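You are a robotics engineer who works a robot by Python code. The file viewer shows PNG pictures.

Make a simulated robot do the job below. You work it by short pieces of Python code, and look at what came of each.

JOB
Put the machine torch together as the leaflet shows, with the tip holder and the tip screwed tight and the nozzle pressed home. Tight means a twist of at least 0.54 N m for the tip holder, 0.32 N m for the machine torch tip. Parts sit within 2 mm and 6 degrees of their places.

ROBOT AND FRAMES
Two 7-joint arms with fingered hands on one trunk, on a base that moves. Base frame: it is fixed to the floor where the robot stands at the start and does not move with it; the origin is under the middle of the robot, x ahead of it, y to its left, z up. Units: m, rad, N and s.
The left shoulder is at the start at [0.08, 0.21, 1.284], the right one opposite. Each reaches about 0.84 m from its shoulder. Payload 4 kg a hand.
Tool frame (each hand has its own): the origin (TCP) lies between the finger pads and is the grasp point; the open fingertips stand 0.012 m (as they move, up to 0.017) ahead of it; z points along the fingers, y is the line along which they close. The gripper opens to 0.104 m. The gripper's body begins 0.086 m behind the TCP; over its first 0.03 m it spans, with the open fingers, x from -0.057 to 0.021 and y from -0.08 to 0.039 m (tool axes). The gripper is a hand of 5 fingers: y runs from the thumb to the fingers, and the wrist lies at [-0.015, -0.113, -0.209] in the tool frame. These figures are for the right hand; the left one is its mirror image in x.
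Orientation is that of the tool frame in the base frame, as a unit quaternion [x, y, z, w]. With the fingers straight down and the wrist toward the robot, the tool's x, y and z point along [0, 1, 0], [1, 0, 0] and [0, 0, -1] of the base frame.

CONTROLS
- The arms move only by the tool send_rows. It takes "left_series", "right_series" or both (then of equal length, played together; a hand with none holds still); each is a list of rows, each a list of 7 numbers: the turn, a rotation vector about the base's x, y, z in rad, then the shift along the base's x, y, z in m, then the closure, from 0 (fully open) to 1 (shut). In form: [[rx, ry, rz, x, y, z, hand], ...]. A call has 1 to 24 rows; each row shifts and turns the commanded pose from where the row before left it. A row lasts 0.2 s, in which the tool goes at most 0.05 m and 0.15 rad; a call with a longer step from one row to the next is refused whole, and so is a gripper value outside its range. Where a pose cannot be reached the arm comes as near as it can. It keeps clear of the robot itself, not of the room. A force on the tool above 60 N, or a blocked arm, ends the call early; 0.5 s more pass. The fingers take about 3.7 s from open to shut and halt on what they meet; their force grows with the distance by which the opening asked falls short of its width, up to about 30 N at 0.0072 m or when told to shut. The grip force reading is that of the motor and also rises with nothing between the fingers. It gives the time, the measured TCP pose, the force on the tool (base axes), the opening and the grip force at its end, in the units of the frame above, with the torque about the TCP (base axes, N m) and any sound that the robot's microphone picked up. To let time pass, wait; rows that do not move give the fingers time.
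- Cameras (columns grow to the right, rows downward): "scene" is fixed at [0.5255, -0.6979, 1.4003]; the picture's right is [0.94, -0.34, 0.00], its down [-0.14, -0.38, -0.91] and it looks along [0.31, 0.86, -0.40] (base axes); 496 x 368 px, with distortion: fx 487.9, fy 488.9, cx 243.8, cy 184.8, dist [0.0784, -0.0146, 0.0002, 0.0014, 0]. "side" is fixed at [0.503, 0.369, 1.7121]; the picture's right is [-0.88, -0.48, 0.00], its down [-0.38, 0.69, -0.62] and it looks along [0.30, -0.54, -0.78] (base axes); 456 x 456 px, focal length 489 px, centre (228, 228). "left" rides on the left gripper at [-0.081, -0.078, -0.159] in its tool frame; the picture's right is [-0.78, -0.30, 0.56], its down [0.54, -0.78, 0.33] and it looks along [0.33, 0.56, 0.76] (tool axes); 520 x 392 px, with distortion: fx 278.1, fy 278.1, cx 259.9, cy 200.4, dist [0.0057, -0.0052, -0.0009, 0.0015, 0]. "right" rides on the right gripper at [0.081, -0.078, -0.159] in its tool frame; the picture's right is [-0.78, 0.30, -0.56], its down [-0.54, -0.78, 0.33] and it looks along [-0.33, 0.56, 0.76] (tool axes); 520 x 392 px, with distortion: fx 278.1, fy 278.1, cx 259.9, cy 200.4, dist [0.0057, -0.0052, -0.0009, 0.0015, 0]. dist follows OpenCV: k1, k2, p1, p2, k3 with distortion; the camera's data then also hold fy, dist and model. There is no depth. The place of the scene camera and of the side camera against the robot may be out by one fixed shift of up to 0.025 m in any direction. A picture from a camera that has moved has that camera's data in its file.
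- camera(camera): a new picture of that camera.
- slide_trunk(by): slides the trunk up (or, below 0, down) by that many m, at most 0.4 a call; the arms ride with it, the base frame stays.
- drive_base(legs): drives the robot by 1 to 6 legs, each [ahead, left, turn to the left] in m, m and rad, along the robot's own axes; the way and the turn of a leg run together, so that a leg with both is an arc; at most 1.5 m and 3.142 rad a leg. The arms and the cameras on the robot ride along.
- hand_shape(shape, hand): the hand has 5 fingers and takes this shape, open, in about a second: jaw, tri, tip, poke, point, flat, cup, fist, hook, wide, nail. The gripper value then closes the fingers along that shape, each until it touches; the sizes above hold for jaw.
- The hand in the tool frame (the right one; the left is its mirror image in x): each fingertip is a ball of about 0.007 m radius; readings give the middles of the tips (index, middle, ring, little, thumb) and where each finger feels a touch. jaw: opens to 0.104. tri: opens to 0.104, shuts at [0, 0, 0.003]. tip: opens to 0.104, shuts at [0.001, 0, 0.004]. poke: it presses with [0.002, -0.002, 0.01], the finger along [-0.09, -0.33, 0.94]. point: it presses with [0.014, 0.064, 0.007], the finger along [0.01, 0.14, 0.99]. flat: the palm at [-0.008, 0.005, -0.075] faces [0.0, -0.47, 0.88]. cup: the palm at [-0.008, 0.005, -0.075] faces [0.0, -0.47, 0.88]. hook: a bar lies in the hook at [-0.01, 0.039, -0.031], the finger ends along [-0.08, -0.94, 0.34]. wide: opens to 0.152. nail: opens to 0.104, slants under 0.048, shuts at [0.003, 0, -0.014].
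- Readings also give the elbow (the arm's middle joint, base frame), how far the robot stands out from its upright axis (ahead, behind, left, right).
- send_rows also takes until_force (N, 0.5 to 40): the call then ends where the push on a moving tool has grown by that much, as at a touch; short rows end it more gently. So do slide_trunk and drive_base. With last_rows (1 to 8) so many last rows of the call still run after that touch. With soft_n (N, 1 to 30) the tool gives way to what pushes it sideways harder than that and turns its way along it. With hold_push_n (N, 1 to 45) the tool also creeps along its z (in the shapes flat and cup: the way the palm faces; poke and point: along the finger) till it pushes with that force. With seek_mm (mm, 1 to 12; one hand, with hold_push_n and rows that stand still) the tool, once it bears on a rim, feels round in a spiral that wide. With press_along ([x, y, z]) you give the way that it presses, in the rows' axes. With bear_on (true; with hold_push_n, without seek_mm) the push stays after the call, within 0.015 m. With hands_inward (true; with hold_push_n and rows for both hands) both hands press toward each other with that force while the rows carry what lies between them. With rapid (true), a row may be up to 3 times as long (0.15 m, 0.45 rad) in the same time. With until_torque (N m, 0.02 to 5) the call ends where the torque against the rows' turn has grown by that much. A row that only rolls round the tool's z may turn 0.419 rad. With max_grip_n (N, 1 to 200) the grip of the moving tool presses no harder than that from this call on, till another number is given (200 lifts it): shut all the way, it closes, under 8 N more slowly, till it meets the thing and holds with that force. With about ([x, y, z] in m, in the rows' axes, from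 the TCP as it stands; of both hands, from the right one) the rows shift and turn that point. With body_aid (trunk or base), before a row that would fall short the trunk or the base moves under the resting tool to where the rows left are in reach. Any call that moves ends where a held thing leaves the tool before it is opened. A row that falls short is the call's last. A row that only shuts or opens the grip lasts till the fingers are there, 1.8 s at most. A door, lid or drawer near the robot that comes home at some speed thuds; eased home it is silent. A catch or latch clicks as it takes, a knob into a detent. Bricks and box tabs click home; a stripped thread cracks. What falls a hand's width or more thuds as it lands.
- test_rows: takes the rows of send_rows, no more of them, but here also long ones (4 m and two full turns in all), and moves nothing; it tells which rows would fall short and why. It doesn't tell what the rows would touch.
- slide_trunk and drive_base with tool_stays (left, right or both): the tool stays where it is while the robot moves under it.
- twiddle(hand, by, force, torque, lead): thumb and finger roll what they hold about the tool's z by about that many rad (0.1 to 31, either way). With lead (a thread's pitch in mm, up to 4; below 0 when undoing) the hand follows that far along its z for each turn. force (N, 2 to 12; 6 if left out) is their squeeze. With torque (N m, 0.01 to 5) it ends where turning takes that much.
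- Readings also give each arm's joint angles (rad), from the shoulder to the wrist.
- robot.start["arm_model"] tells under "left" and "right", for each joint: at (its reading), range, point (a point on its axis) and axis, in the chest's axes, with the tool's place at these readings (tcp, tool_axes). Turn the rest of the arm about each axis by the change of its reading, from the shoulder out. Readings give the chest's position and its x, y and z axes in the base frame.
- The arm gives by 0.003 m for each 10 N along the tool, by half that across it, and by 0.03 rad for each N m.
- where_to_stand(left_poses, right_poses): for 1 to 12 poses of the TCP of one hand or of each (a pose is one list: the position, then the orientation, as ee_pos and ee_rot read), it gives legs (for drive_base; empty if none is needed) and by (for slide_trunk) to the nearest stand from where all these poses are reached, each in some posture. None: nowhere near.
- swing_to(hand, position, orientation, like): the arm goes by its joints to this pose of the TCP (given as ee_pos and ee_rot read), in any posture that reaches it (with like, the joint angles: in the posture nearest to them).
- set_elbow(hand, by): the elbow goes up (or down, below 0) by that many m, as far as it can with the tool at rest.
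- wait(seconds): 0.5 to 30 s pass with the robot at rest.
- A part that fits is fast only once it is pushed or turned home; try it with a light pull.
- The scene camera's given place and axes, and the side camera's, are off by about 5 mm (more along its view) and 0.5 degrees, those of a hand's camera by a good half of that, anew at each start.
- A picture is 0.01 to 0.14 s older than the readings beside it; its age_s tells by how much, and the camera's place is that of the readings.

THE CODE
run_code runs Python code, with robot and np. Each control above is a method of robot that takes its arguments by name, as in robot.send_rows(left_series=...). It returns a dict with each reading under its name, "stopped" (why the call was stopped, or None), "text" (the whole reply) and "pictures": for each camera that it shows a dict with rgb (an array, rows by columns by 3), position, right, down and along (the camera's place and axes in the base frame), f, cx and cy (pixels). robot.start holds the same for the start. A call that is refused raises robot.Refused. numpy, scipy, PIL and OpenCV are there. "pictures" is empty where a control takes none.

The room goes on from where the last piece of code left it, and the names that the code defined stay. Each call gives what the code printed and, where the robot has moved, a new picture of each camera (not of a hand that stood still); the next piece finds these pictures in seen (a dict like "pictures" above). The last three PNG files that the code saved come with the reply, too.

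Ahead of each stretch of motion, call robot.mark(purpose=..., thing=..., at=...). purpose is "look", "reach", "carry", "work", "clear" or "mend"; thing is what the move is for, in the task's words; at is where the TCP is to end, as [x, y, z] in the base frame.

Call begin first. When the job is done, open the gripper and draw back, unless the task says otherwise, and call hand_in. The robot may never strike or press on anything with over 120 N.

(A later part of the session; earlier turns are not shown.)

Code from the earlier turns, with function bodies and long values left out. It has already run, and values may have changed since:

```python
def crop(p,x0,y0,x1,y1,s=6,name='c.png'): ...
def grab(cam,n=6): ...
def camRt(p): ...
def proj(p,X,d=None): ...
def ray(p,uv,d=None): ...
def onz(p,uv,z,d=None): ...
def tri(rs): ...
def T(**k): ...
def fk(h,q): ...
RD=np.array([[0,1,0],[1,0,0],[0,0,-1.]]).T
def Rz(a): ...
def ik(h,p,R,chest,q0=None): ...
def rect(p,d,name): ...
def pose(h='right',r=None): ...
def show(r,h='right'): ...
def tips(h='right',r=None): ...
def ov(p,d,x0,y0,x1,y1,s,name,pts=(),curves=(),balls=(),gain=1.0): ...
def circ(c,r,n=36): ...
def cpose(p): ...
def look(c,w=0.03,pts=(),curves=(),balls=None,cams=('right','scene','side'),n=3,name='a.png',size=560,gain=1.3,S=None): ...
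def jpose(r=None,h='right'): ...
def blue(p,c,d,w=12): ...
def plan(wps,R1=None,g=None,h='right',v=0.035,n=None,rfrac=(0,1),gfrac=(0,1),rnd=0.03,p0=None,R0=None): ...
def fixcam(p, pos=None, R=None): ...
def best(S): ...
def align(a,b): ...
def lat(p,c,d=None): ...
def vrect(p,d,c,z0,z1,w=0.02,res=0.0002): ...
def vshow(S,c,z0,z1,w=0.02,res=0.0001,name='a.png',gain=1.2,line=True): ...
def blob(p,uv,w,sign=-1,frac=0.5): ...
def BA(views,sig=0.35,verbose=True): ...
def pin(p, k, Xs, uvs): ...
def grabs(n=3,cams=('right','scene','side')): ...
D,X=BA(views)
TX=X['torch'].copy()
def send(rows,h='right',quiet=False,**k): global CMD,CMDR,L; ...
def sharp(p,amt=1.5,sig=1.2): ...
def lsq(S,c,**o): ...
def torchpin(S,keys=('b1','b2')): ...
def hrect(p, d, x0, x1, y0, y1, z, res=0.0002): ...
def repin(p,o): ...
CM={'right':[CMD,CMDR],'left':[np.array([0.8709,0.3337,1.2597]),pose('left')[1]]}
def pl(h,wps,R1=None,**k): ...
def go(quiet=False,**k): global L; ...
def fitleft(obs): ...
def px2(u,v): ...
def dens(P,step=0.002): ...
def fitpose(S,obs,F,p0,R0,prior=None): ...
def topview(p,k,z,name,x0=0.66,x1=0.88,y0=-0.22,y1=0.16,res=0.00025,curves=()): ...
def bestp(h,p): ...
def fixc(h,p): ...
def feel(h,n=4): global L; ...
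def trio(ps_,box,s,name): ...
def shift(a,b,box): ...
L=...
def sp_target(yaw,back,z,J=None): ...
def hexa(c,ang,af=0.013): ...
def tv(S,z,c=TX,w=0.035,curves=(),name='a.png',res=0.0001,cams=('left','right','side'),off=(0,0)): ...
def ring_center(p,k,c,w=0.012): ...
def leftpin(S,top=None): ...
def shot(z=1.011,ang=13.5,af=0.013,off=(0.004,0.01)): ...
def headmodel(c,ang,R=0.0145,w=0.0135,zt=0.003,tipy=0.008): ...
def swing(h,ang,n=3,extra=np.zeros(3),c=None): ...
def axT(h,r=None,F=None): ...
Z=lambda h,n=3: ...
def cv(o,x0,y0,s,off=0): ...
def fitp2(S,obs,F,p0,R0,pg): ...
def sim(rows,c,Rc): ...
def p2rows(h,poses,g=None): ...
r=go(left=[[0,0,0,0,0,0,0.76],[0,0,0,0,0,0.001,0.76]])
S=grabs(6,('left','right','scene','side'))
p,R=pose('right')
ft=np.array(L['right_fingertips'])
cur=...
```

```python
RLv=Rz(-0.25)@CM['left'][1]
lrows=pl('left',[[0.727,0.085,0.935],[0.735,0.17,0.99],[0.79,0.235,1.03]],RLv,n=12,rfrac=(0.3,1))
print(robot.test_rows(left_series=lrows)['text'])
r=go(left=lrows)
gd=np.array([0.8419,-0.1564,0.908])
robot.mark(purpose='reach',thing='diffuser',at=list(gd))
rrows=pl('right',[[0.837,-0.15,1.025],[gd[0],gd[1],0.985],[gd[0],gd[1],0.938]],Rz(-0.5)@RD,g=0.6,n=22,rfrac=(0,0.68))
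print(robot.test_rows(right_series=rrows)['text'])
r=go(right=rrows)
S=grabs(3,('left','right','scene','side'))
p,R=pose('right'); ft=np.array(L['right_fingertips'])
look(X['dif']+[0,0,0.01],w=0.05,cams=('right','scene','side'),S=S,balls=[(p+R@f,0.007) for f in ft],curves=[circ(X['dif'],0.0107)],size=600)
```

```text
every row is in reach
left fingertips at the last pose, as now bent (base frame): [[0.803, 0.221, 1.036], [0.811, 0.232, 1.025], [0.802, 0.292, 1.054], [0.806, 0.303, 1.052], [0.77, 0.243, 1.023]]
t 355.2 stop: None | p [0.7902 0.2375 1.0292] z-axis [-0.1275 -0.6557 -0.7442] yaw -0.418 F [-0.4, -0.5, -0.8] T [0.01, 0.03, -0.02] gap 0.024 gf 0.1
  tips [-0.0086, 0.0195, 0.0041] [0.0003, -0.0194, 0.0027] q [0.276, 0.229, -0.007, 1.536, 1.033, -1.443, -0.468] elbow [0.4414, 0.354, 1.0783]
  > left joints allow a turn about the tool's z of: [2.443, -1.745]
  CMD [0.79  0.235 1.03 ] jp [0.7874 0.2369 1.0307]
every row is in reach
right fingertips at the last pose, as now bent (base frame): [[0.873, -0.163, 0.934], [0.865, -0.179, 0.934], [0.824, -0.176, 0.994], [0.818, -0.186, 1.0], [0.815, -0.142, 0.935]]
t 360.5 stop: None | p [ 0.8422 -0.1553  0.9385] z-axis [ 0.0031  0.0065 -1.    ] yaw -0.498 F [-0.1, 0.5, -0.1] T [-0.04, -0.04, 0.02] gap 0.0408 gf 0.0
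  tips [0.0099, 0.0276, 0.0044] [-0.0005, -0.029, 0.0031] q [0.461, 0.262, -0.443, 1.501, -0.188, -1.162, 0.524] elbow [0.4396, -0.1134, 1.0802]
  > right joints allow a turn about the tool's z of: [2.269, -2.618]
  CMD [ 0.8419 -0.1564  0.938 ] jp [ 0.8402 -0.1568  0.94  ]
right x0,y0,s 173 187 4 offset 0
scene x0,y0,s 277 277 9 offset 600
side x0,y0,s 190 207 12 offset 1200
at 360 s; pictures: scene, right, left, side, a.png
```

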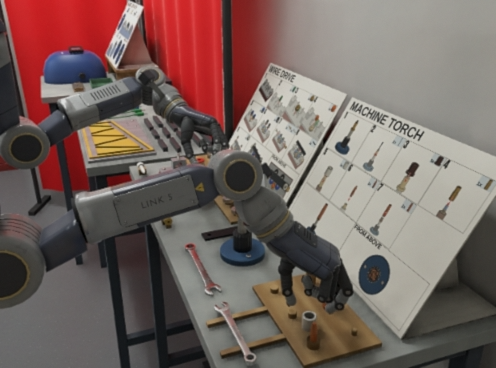

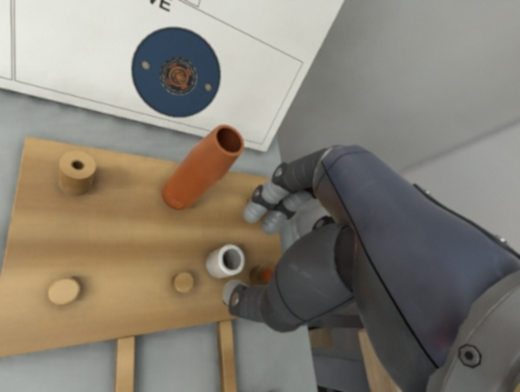

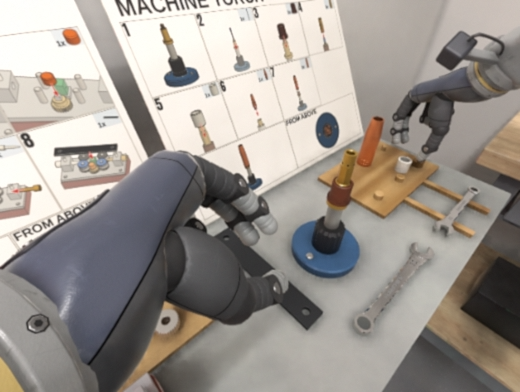

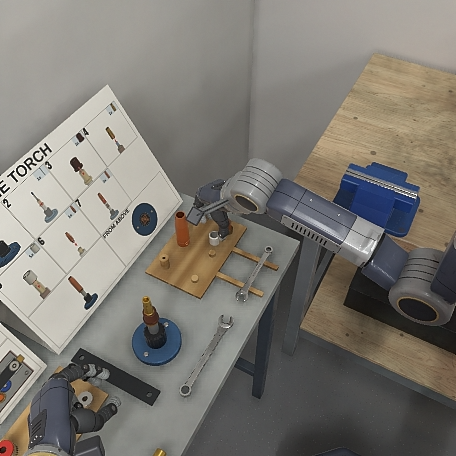

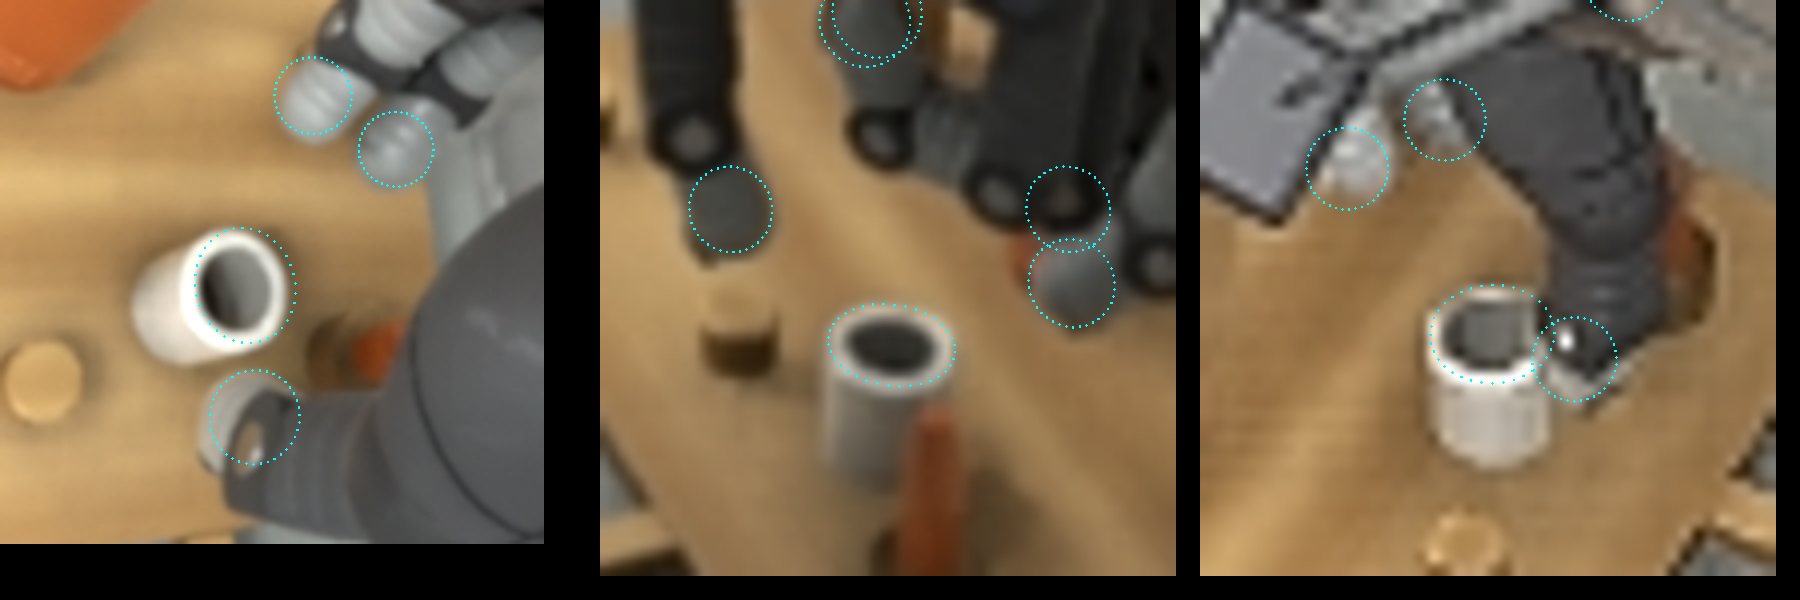

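```python
q=fixc('right',S['right']); c=onz(q,(173+235/4,187+289/4),0.9112,D['right']); print(c, 'rel tool',R.T@(c-q['tcp']), 'rel base',c-q['tcp'])
for k in ('p1','p2','lhold','noz'): print(k,proj(q,X[k],D['right'])[0])
S['right']=q
look(np.array([0.85,-0.11,0.9]),w=0.09,cams=('right',),S=S,balls=[],pts=[X[k] for k in ('p1','p2','lhold','noz','dif')],size=1100)
```

```text
right read [ 0.8422 -0.1553  0.9385] cam [ 0.8415 -0.1562  0.9382] joints [ 0.8429 -0.1578  0.9382]
[ 0.8409 -0.1537  0.9112] rel tool [ 0.0016 -0.0024  0.0271] rel base [-0.0013  0.0028 -0.0271]
p1 [ 67.4079 291.1898]
p2 [186.3494 281.7841]
lhold [ 80.8883 164.8647]
noz [232.0372 139.841 ]
right x0,y0,s 41 122 4 offset 0
at 360 s; pictures: a.png
```

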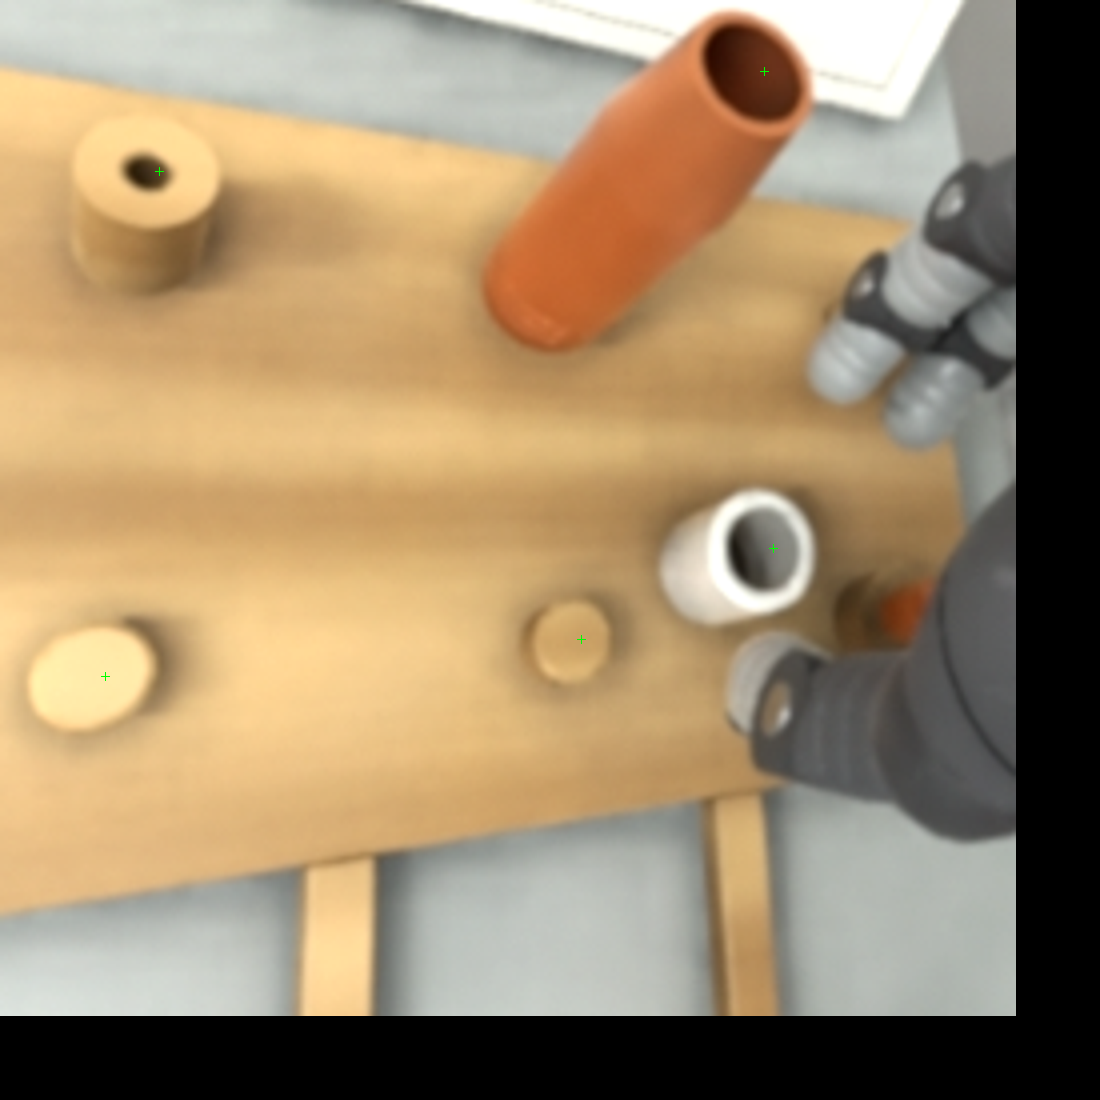

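```python
gd=np.array([0.8415,-0.1544,0.9078])
robot.mark(purpose='reach',thing='diffuser',at=list(gd))
r=go(right=pl('right',[gd],None,g=0.68,n=6),quiet=True); print(r['stopped'],r['right_ft_force'],r.get('right_touch'))
r=go(right=[[0,0,0,0,0,0,1.0]],max_grip_n=8)
feel('right',2)
S=grabs(3,('left','right','scene'))
look(X['dif']+[0,0,0.0],w=0.035,cams=('right','scene','left'),S=S,balls=[],size=600)
```

```text
None [-0.1, -0.2, -0.4] None
t 363.5 stop: None | p [ 0.8427 -0.1546  0.9075] z-axis [ 0.0031  0.0065 -1.    ] yaw -0.498 F [0.5, 1.3, -0.1] T [0.0, 0.0, 0.03] gap 0.0136 gf 7.6
  tips [0.0101, 0.0131, 0.0038] [-0.0002, -0.0154, 0.003] q [0.452, 0.237, -0.442, 1.422, -0.213, -1.066, 0.553] elbow [0.4348, -0.112, 1.079]
  > left_mean force: [-0.06, 0.16, -0.07]
  > right_mean force: [-0.14, 0.08, 0.08]
  > right_touch: [[0.0059, 0.0097, 0.0039], [-0.0068, 0.0112, 0.0041], -, -, [-0.0005, -0.0108, 0.0029]]
  > right joints allow a turn about the tool's z of: [2.094, -2.443]
  CMD [ 0.8415 -0.1544  0.9078] jp [ 0.8391 -0.1537  0.9086]
F,T [-0.035  0.08   0.415  0.025 -0.01  -0.01 ] gap 0.0137 gf 8.3
touch [[0.0067, 0.0087, 0.0035], [-0.0071, 0.0106, 0.0038], [-0.0013, -0.0096, 0.0026]] [2 2 0 0 2]
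tips  [[0.0082, 0.0127, 0.0033], [-0.0095, 0.0156, 0.0049], [-0.0002, -0.0154, 0.003]]
right x0,y0,s 207 198 5 offset 0
scene x0,y0,s 287 293 13 offset 600
left x0,y0,s 385 140 15 offset 1200
at 365 s; pictures: scene, right, side, a.png
```

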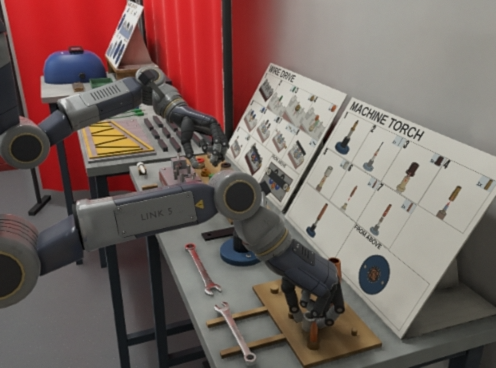

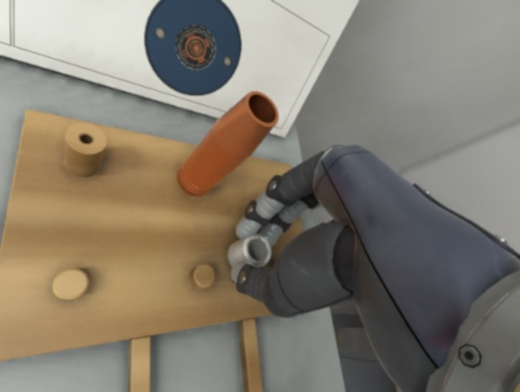

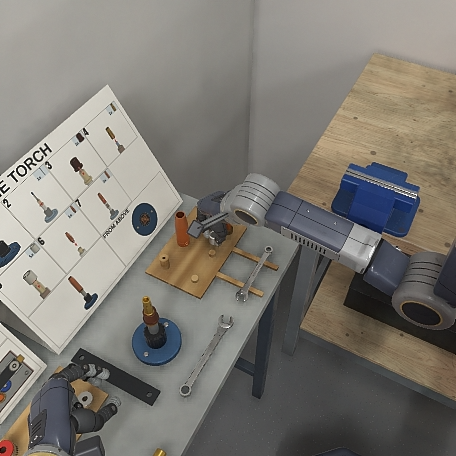

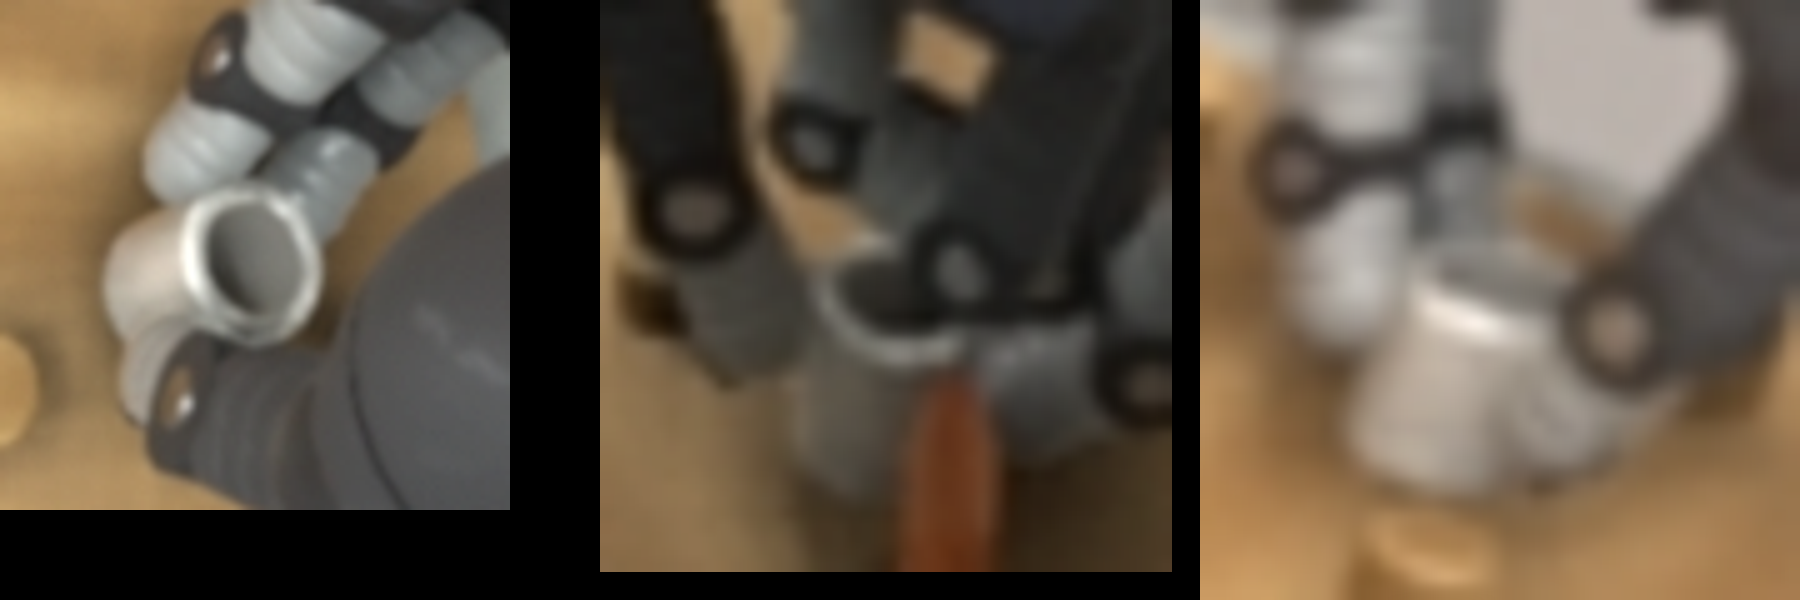

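```python
Sg=S
robot.mark(purpose='carry',thing='diffuser',at=[TX[0],TX[1],1.02])
r=go(right=[[0,0,0,0,0,z,1.0] for z in (0.002,0.004,0.006)],quiet=True,until_force=5); print(r['stopped'],r['right_ft_force'],r['right_touch'])
assert not r['stopped']
rows=pl('right',[[0.840,-0.154,1.01],[0.828,-0.05,1.08],[TX[0],TX[1],1.085],[TX[0],TX[1],1.063]],Rz(0.3)@RD,n=18,rfrac=(0.2,0.9))
r=go(right=rows+Z('right',1))
S=grabs(5,('left','right','scene','side')); S=torchpin(S); S=leftpin(S)
vshow({k:sharp(S[k],1) for k in S},TX,0.995,1.075,w=0.022,res=0.0001,name='a.png',gain=1.1)
```

```text
None [0.6, 0.1, 0.3] [[0.0059, 0.0084, 0.0043], [-0.0067, 0.0108, 0.0037], None, None, [-0.0003, -0.0102, 0.0024]]
t 369.5 stop: None | p [0.8213 0.0891 1.0635] z-axis [-0.0053  0.0063 -1.    ] yaw 0.304 F [-1.0, -0.2, -0.4] T [-0.02, 0.02, 0.01] gap 0.0135 gf 8.5
  tips [0.0082, 0.0127, 0.0033] [-0.0002, -0.0154, 0.003] q [0.141, 0.508, -0.654, 1.719, 0.162, -1.489, 0.286] elbow [0.5165, -0.1126, 1.1037]
  > right_touch: [[0.006, 0.0093, 0.0036], [-0.007, 0.0113, 0.0039], -, -, [-0.0009, -0.0094, 0.0028]]
  > right joints allow a turn about the tool's z of: [1.222, -3.316]
  CMD [0.8206 0.0902 1.063 ] jp [0.8182 0.0895 1.0651]
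pin shift [ 0.0007 -0.001   0.0001]
1 pins
pin shift [-0.0016 -0.0011  0.0001]
[[0.1, 0.02]]
left lateral [-0.8898 -0.4564] centre px 220
right lateral [-0.4644 -0.8856] centre px 660
scene lateral [ 0.9411 -0.3382] centre px 1100
side lateral [-0.6788 -0.7343] centre px 1540
at 370 s; pictures: scene, right, side, a.png
```

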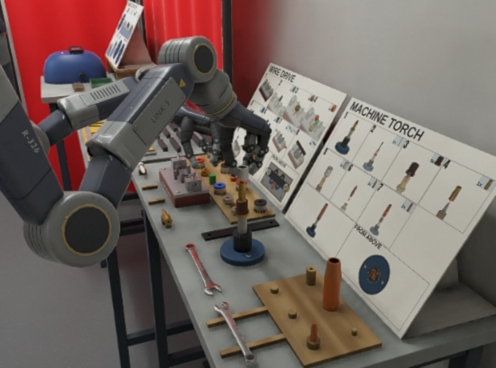

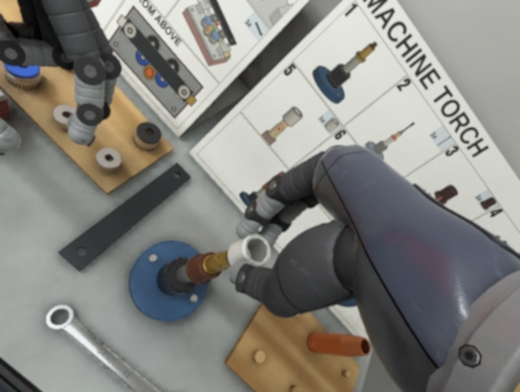

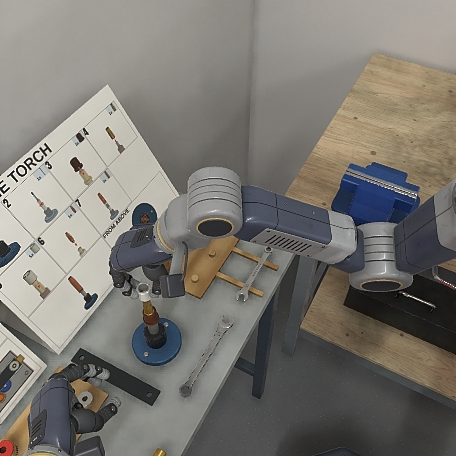

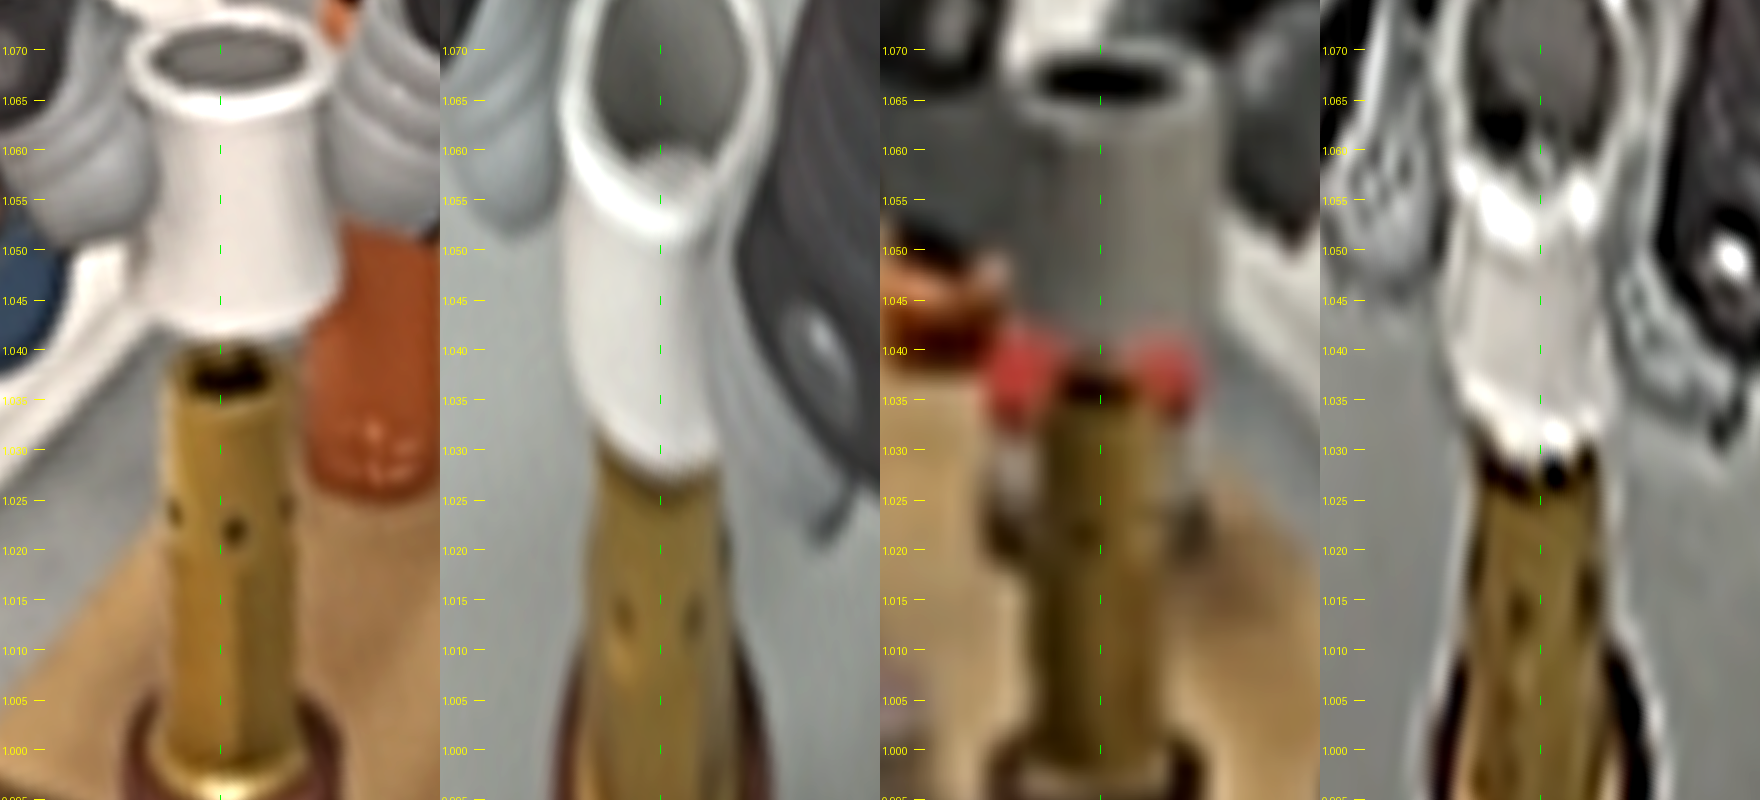

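```python
e=lsq(S,TX,left=0.3,right=0.9,scene=1.3,side=0.1)
rows=[[0,0,0,*(-e[:2]),-0.003,1.0]]+[[0,0,0,0,0,-0.004,1.0]]*5+[[0,0,0,0,0,-0.002,1.0]]*3+[[0,0,0,0,0,-0.003,1.0]]*4+[[0,0,0,0,0,-0.0015,1.0]]*5
r=go(right=rows,until_force=3)
feel('right',1)
S=grabs(5,('left','right','scene','side')); S=torchpin(S); S=leftpin(S)
vshow({k:sharp(S[k],1) for k in S},TX,0.97,1.05,w=0.022,res=0.0001,name='a.png',gain=1.1)
```

```text
offset mm [ 0.7704 -1.3459] res [-0.3711 -0.0658 -0.1199  0.3653]
t 371.8 stop: stopped in row 9 (right hand): the force on the tool changed by as much as was asked; the commanded pose now lies on the row's line, as far along as the tool got | p [0.8193 0.0915 1.0392] z-axis [-0.0053  0.0063 -1.    ] yaw 0.304 F [0.8, 1.3, -0.1] T [0.04, 0.0, 0.03] gap 0.0136 gf 8.6
  tips [0.0082, 0.0127, 0.0033] [-0.0001, -0.0161, 0.0025] q [0.15, 0.45, -0.663, 1.693, 0.133, -1.415, 0.274] elbow [0.5029, -0.1142, 1.0983]
  > right_touch: [[0.0049, 0.0098, 0.0034], [-0.0061, 0.0111, 0.0041], -, -, [0.0, -0.0102, 0.0033]]
  > right joints allow a turn about the tool's z of: [2.967, -3.142]
  > stopped in row 9 (right hand): the force on the tool changed by as much as was asked; the commanded pose now lies on the row's line, as far along as the tool got
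  CMD [0.8198 0.0915 1.0392] jp [0.8165 0.0908 1.0406]
F,T [ 0.8   1.15 -0.53  0.05  0.01  0.02] gap 0.0136 gf 8.7
touch [[0.0058, 0.0086, 0.0043], [-0.0064, 0.0112, 0.0041], [0.0, -0.0095, 0.0034]] [1 1 0 0 1]
tips  [[0.0082, 0.0127, 0.0033], [-0.0088, 0.0151, 0.005], [-0.0001, -0.0161, 0.0025]]
pin shift [ 0.0009 -0.0009  0.0003]
1 pins
pin shift [-0.0012 -0.0009  0.0001]
[[0.08, 0.01]]
left lateral [-0.8899 -0.4562] centre px 220
right lateral [-0.4649 -0.8854] centre px 660
scene lateral [ 0.9411 -0.3382] centre px 1100
side lateral [-0.6788 -0.7343] centre px 1540
at 372 s; pictures: scene, right, side, a.png
```

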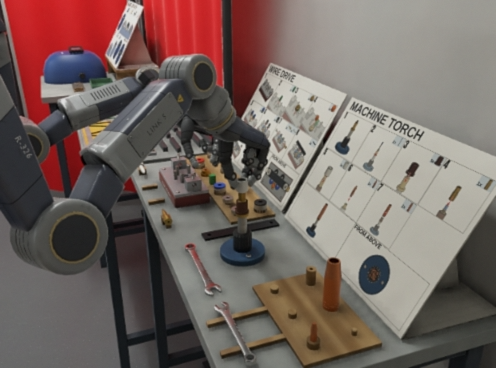

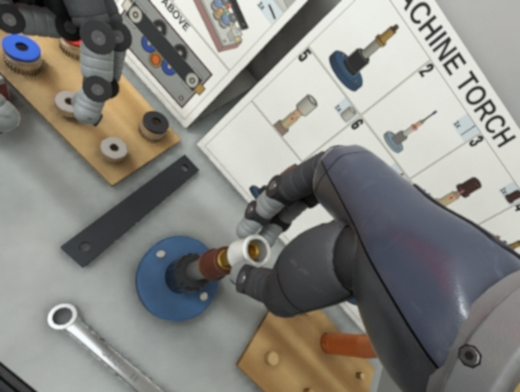

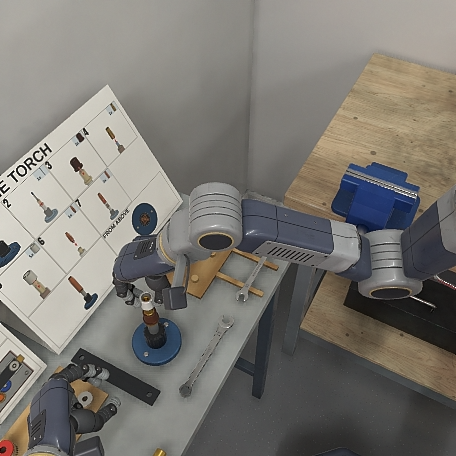

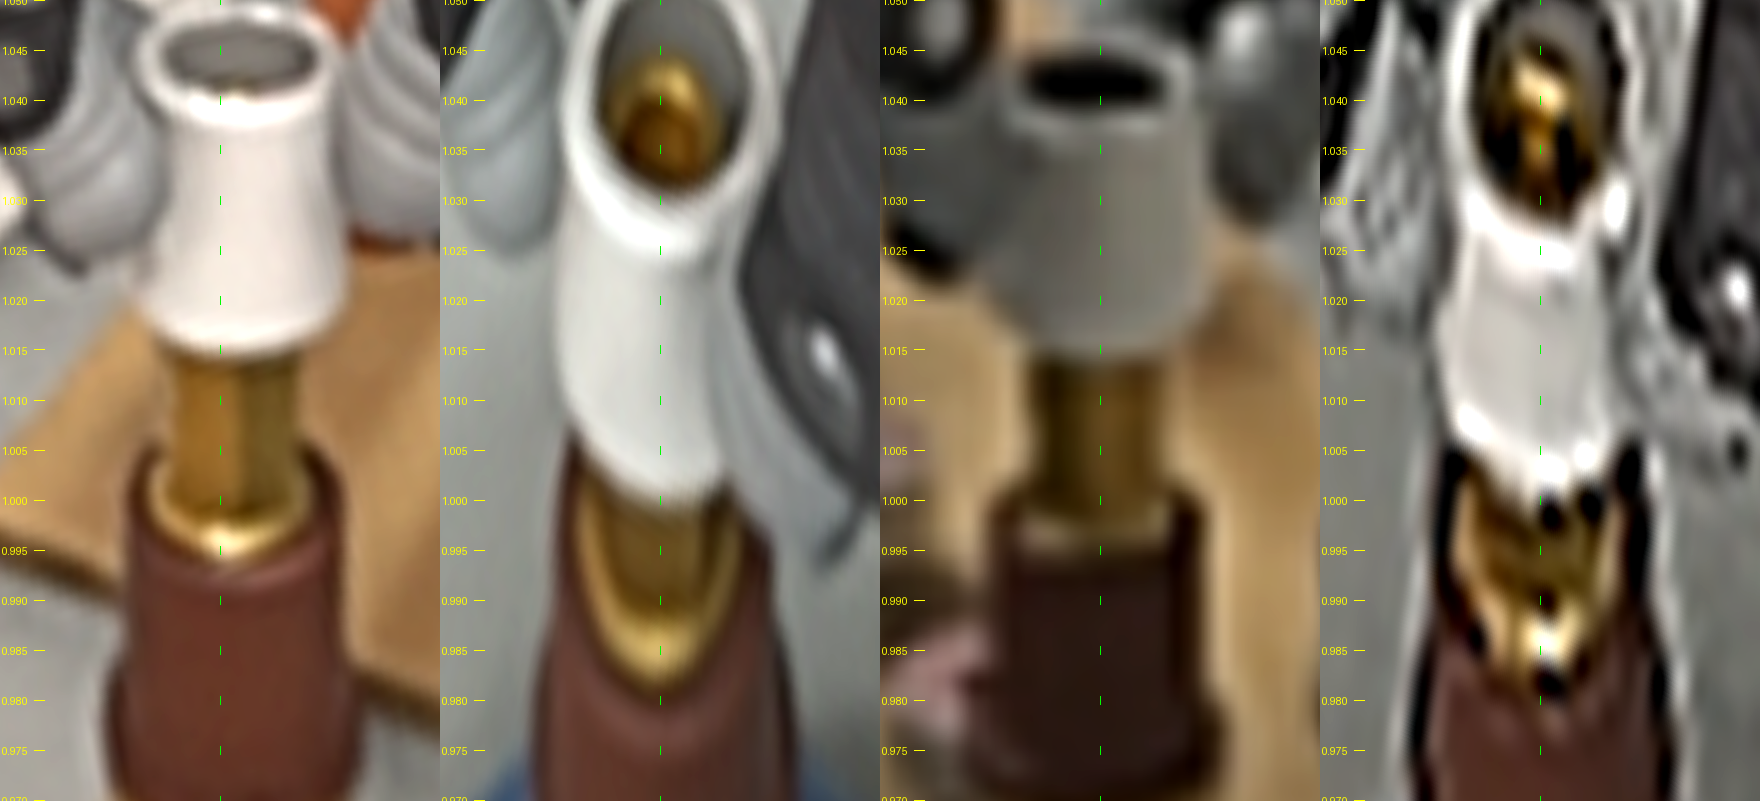

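```python
rows=[[0,0,0,0.0004,0.0005,0,1.0]]+[[0,0,0,0,0,-0.0015,1.0]]*2+[[0,0,0,0,0,-0.003,1.0]]*4+[[0,0,0,0,0,-0.0015,1.0]]*6
r=go(right=rows,until_force=4)
feel('right',1)
S=grabs(5,('left','right','scene','side')); S=torchpin(S)
vshow({k:sharp(S[k],1) for k in S},TX,0.97,1.05,w=0.022,res=0.0001,name='a.png',gain=1.1)
```

```text
t 375.7 stop: stopped in row 13 (right hand): the force on the tool changed by as much as was asked; the commanded pose now lies on the row's line, as far along as the tool got | p [0.8195 0.0917 1.018 ] z-axis [-0.0053  0.0063 -1.    ] yaw 0.304 F [-0.2, 1.2, 0.0] T [0.0, -0.04, 0.01] gap 0.0156 gf 8.0
  tips [0.0082, 0.0127, 0.0033] [0.0002, -0.0142, 0.0032] q [0.154, 0.412, -0.668, 1.656, 0.112, -1.347, 0.265] elbow [0.493, -0.1097, 1.0912]
  > right_touch: [[0.0059, 0.0082, 0.0044], [-0.0083, 0.0114, 0.0026], -, -, [-0.001, -0.01, 0.0034]]
  > right joints allow a turn about the tool's z of: [2.967, -3.142]
  > stopped in row 13 (right hand): the force on the tool changed by as much as was asked; the commanded pose now lies on the row's line, as far along as the tool got
  CMD [0.8202 0.092  1.018 ] jp [0.8174 0.0915 1.0197]
F,T [-0.18  0.64  0.95  0.   -0.02  0.04] gap 0.0156 gf 8.2
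touch [[0.0056, 0.0091, 0.0043], [-0.0085, 0.0106, 0.0034], [-0.001, -0.0096, 0.0024]] [1 1 0 0 1]
tips  [[0.0082, 0.0127, 0.0033], [-0.0108, 0.0145, 0.0026], [0.0002, -0.0142, 0.0032]]
pin shift [ 0.0012 -0.0014  0.0008]
left lateral [-0.8921 -0.4518] centre px 220
right lateral [-0.4748 -0.8801] centre px 660
scene lateral [ 0.9411 -0.3382] centre px 1100
side lateral [-0.6788 -0.7343] centre px 1540
at 376 s; pictures: scene, right, side, a.png
```

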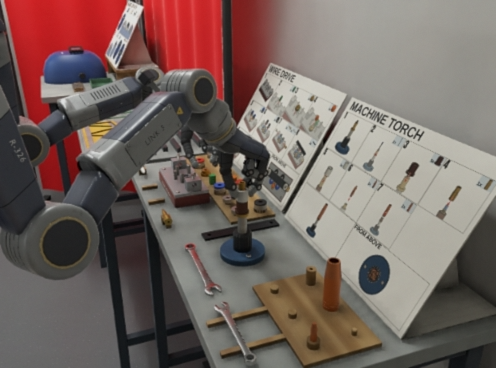

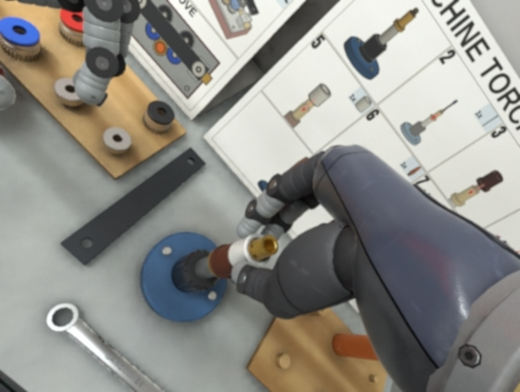

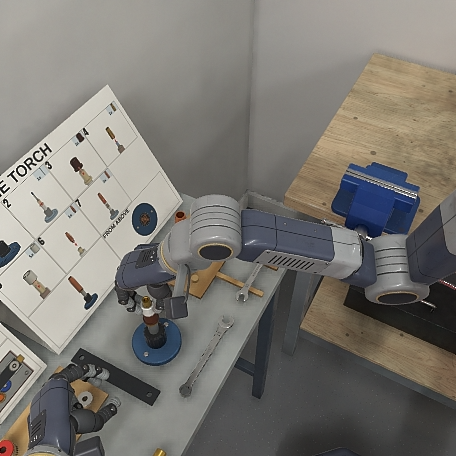

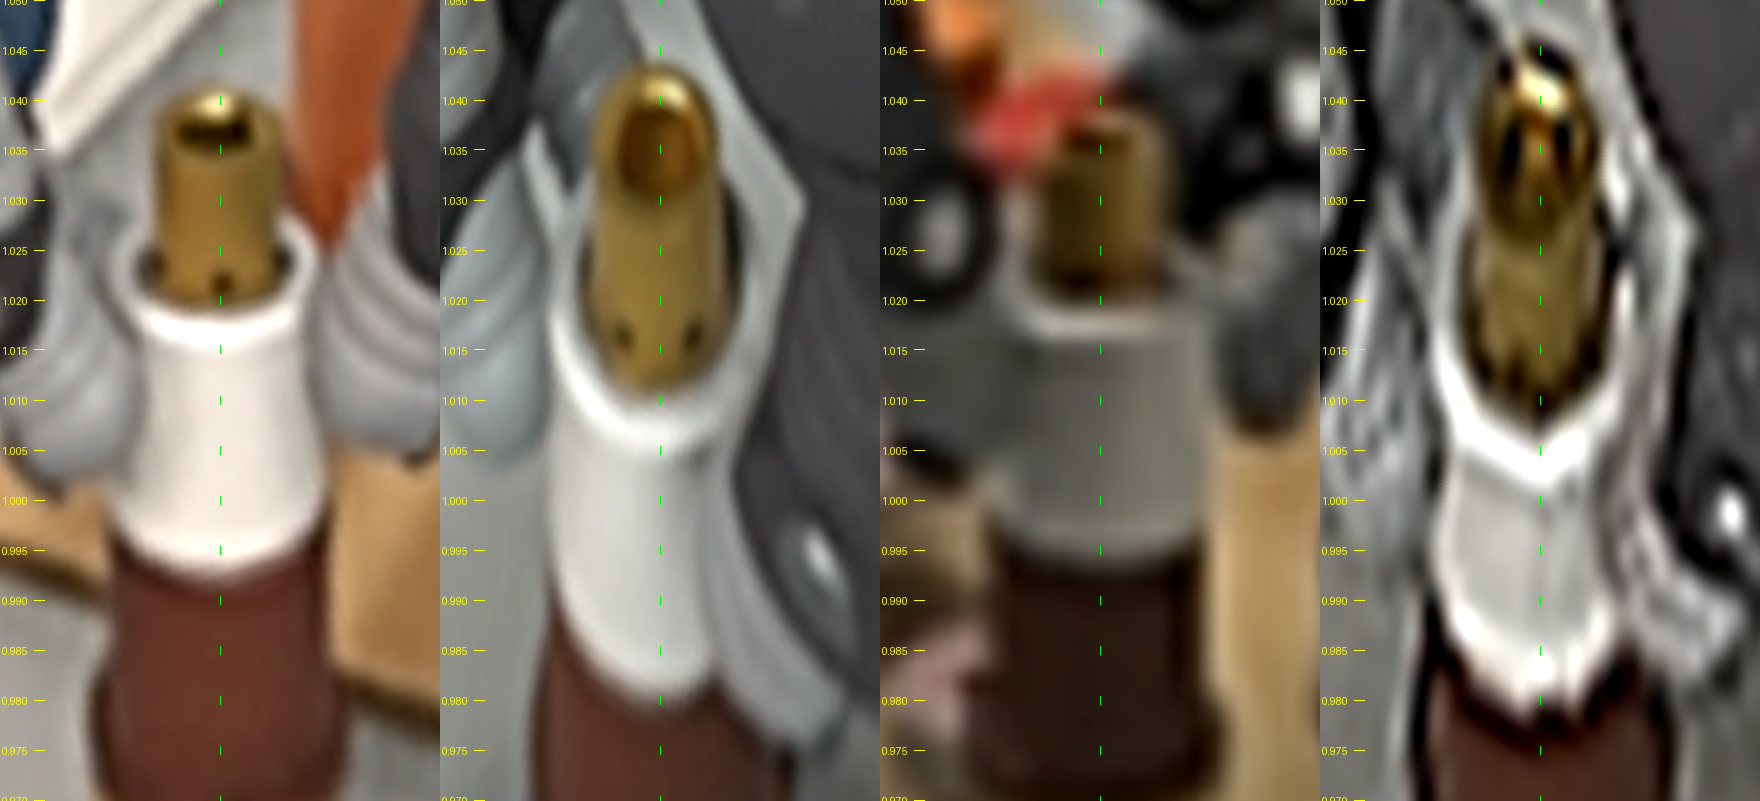

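```python
robot.mark(purpose='clear',thing='diffuser',at=[TX[0],TX[1],1.06])
r=go(right=[[0,0,0,0,0,0,0.70]],quiet=True); print(r['right_finger_gap'],r.get('right_touch'))
gt=np.array([0.8291-0.002,-0.1931+0.001,0.9176])
robot.mark(purpose='reach',thing='machine torch tip',at=list(gt))
rows=pl('right',[[0.820,0.092,1.075],[0.823,-0.03,1.06],[gt[0],gt[1],0.995],[gt[0],gt[1],0.948]],Rz(0.0)@RD,g=0.72,n=18,rfrac=(0.15,0.85),rnd=0.025)
r=go(right=rows+[[0,0,0,0,0,0,0.72]])
S=grabs(3,('left','right','scene','side')); S['right']=fixc('right',S['right'])
p,R=pose('right'); p=S['right']['tcp']; ft=np.array(L['right_fingertips'])
look(X['tip']+[0,0,0.0],w=0.04,cams=('right','scene','side'),S=S,balls=[(p+R@f,0.007) for f in ft],pts=[X['tip'],X['tip']*[1,1,0]+[0,0,0.898]],size=640)
```

```text
0.0306 None
t 381.7 stop: None | p [ 0.827  -0.1921  0.9478] z-axis [-0.0028  0.0085 -1.    ] yaw 0.000 F [0.5, 0.7, 0.8] T [0.0, -0.02, -0.04] gap 0.0306 gf 0.0
  tips [0.0087, 0.0219, 0.0042] [-0.0008, -0.0232, 0.0026] q [0.651, 0.267, -0.342, 1.515, 0.298, -1.154, -0.33] elbow [0.4337, -0.122, 1.0792]
  > right joints allow a turn about the tool's z of: [3.142, -2.269]
  CMD [ 0.8271 -0.1921  0.948 ] jp [ 0.8243 -0.1921  0.9503]
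right read [ 0.827  -0.1921  0.9478] cam [ 0.8261 -0.1929  0.9464] joints [ 0.827  -0.1931  0.9485]
right x0,y0,s 187 198 5 offset 0
scene x0,y0,s 287 295 11 offset 640
side x0,y0,s 209 200 16 offset 1280
at 382 s; pictures: scene, right, side, a.png
```

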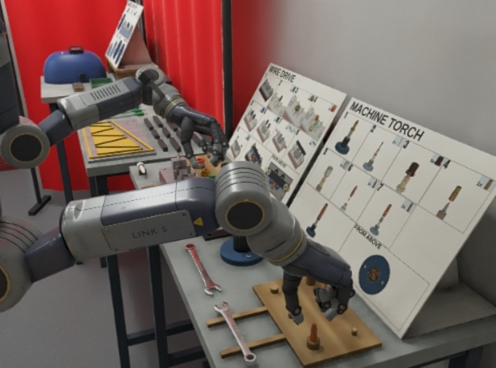

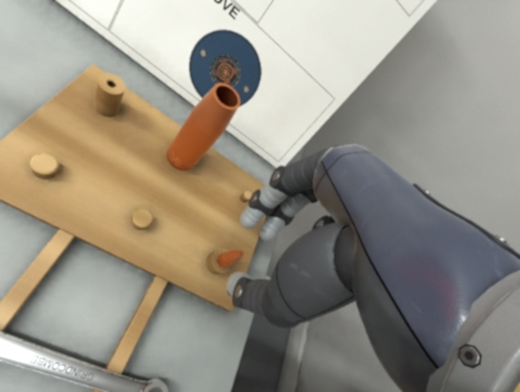

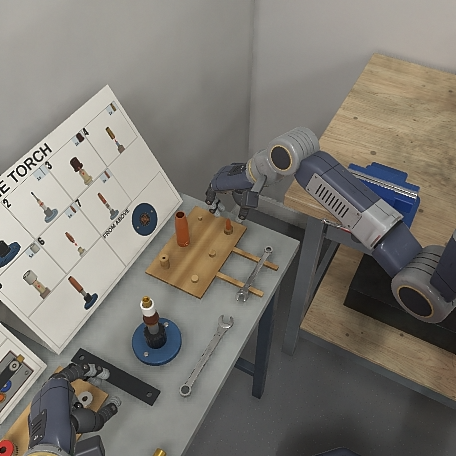

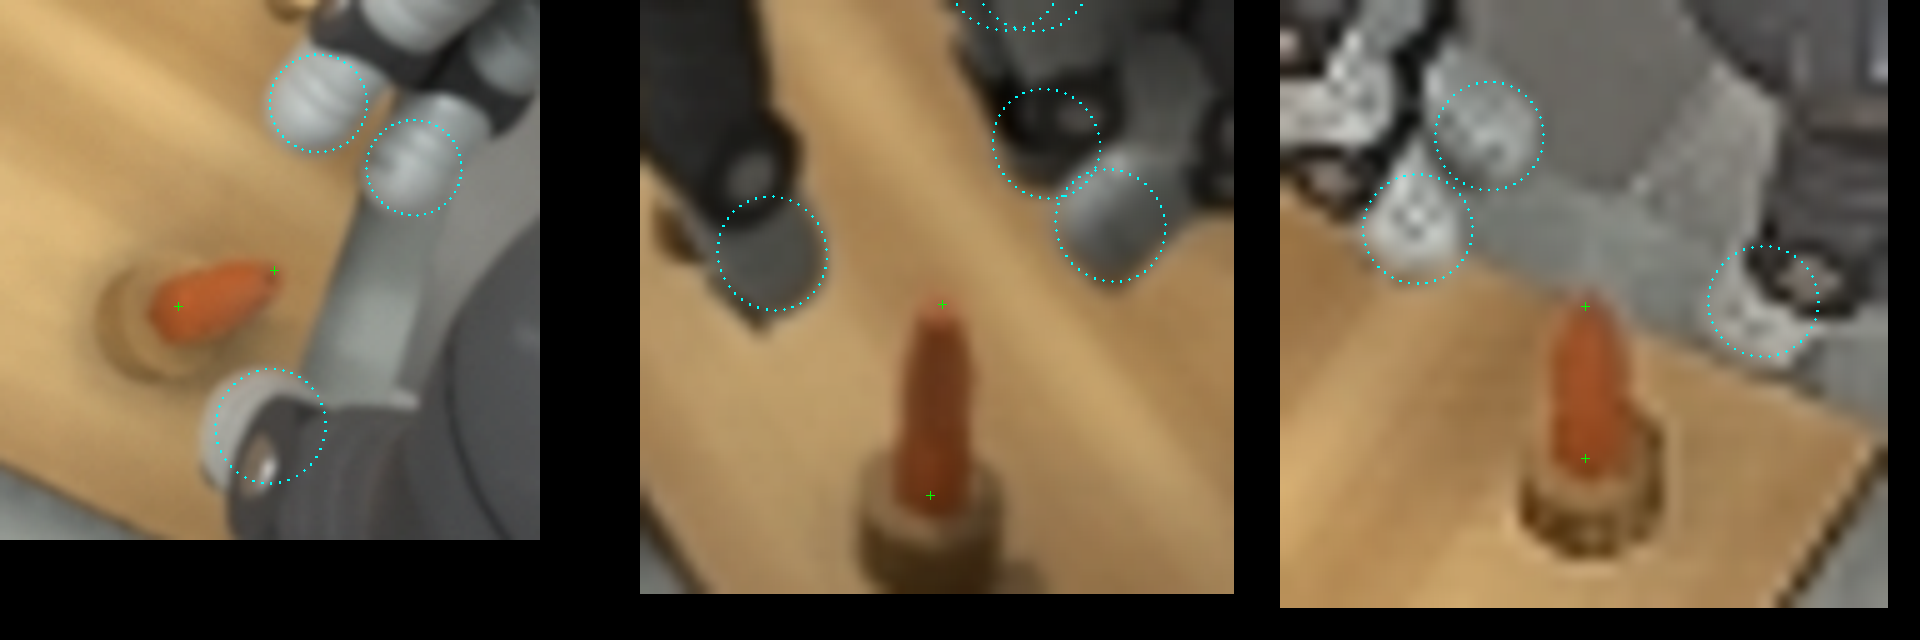

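```python
q=S['right']; c=onz(q,(187+268/5,198+280/5),0.9295,D['right']); rel=R.T@(c-q['tcp']); print(c,rel)
dxy=R@np.array([rel[0]-0.0,rel[1]-0.0016,0])
gt=np.r_[CM['right'][0][:2]+dxy[:2],0.9172]; print(gt)
robot.mark(purpose='reach',thing='machine torch tip',at=list(gt))
r=go(right=pl('right',[gt],None,g=0.8,n=6),quiet=True); print(r['stopped'],r['right_ft_force'],r.get('right_touch'))
r=go(right=[[0,0,0,0,0,0,1.0]],max_grip_n=6)
feel('right',2)
S=grabs(3,('side','right','scene'))
look(X['tip']+[0,0,-0.015],w=0.035,cams=('right','scene','side'),S=S,balls=[],size=600,gain=1.6)
```

```text
[ 0.8272 -0.1926  0.9295] [-0.0001  0.0006  0.0181]
[ 0.8261 -0.1922  0.9172]
None [0.3, 0.1, -0.6] None
t 384.7 stop: None | p [ 0.8267 -0.1919  0.9164] z-axis [-0.0028  0.0085 -1.    ] yaw 0.000 F [0.0, -0.4, -0.7] T [0.02, 0.01, 0.01] gap 0.0026 gf 4.1
  tips [0.0088, 0.0068, 0.0043] [0.0012, -0.0089, 0.0018] q [0.651, 0.239, -0.339, 1.44, 0.304, -1.058, -0.363] elbow [0.4288, -0.1199, 1.0779]
  > left_mean force: [-0.31, -0.05, 0.15]
  > right_mean force: [0.17, -0.09, 0.44]
  > right_touch: [[0.0047, 0.0051, 0.0036], [-0.0051, 0.005, 0.0053], -, -, [0.0009, -0.003, 0.0044]]
  > right joints allow a turn about the tool's z of: [2.793, -2.094]
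  CMD [ 0.8261 -0.1922  0.9172] jp [ 0.8228 -0.1922  0.919 ]
F,T [ 0.085 -0.17  -0.06  -0.005 -0.015  0.   ] gap 0.0008 gf 4.2
touch [[0.0036, 0.0049, 0.0038], [-0.0047, 0.0048, 0.0055], [0.0008, -0.0032, 0.0036]] [2 2 0 0 2]
tips  [[0.0088, 0.0068, 0.0043], [-0.0086, 0.0077, 0.0037], [0.0009, -0.0092, 0.0026]]
right x0,y0,s 204 196 6 offset 0
scene x0,y0,s 289 306 12 offset 600
side x0,y0,s 211 206 17 offset 1200
at 386 s; pictures: scene, right, side, a.png
```

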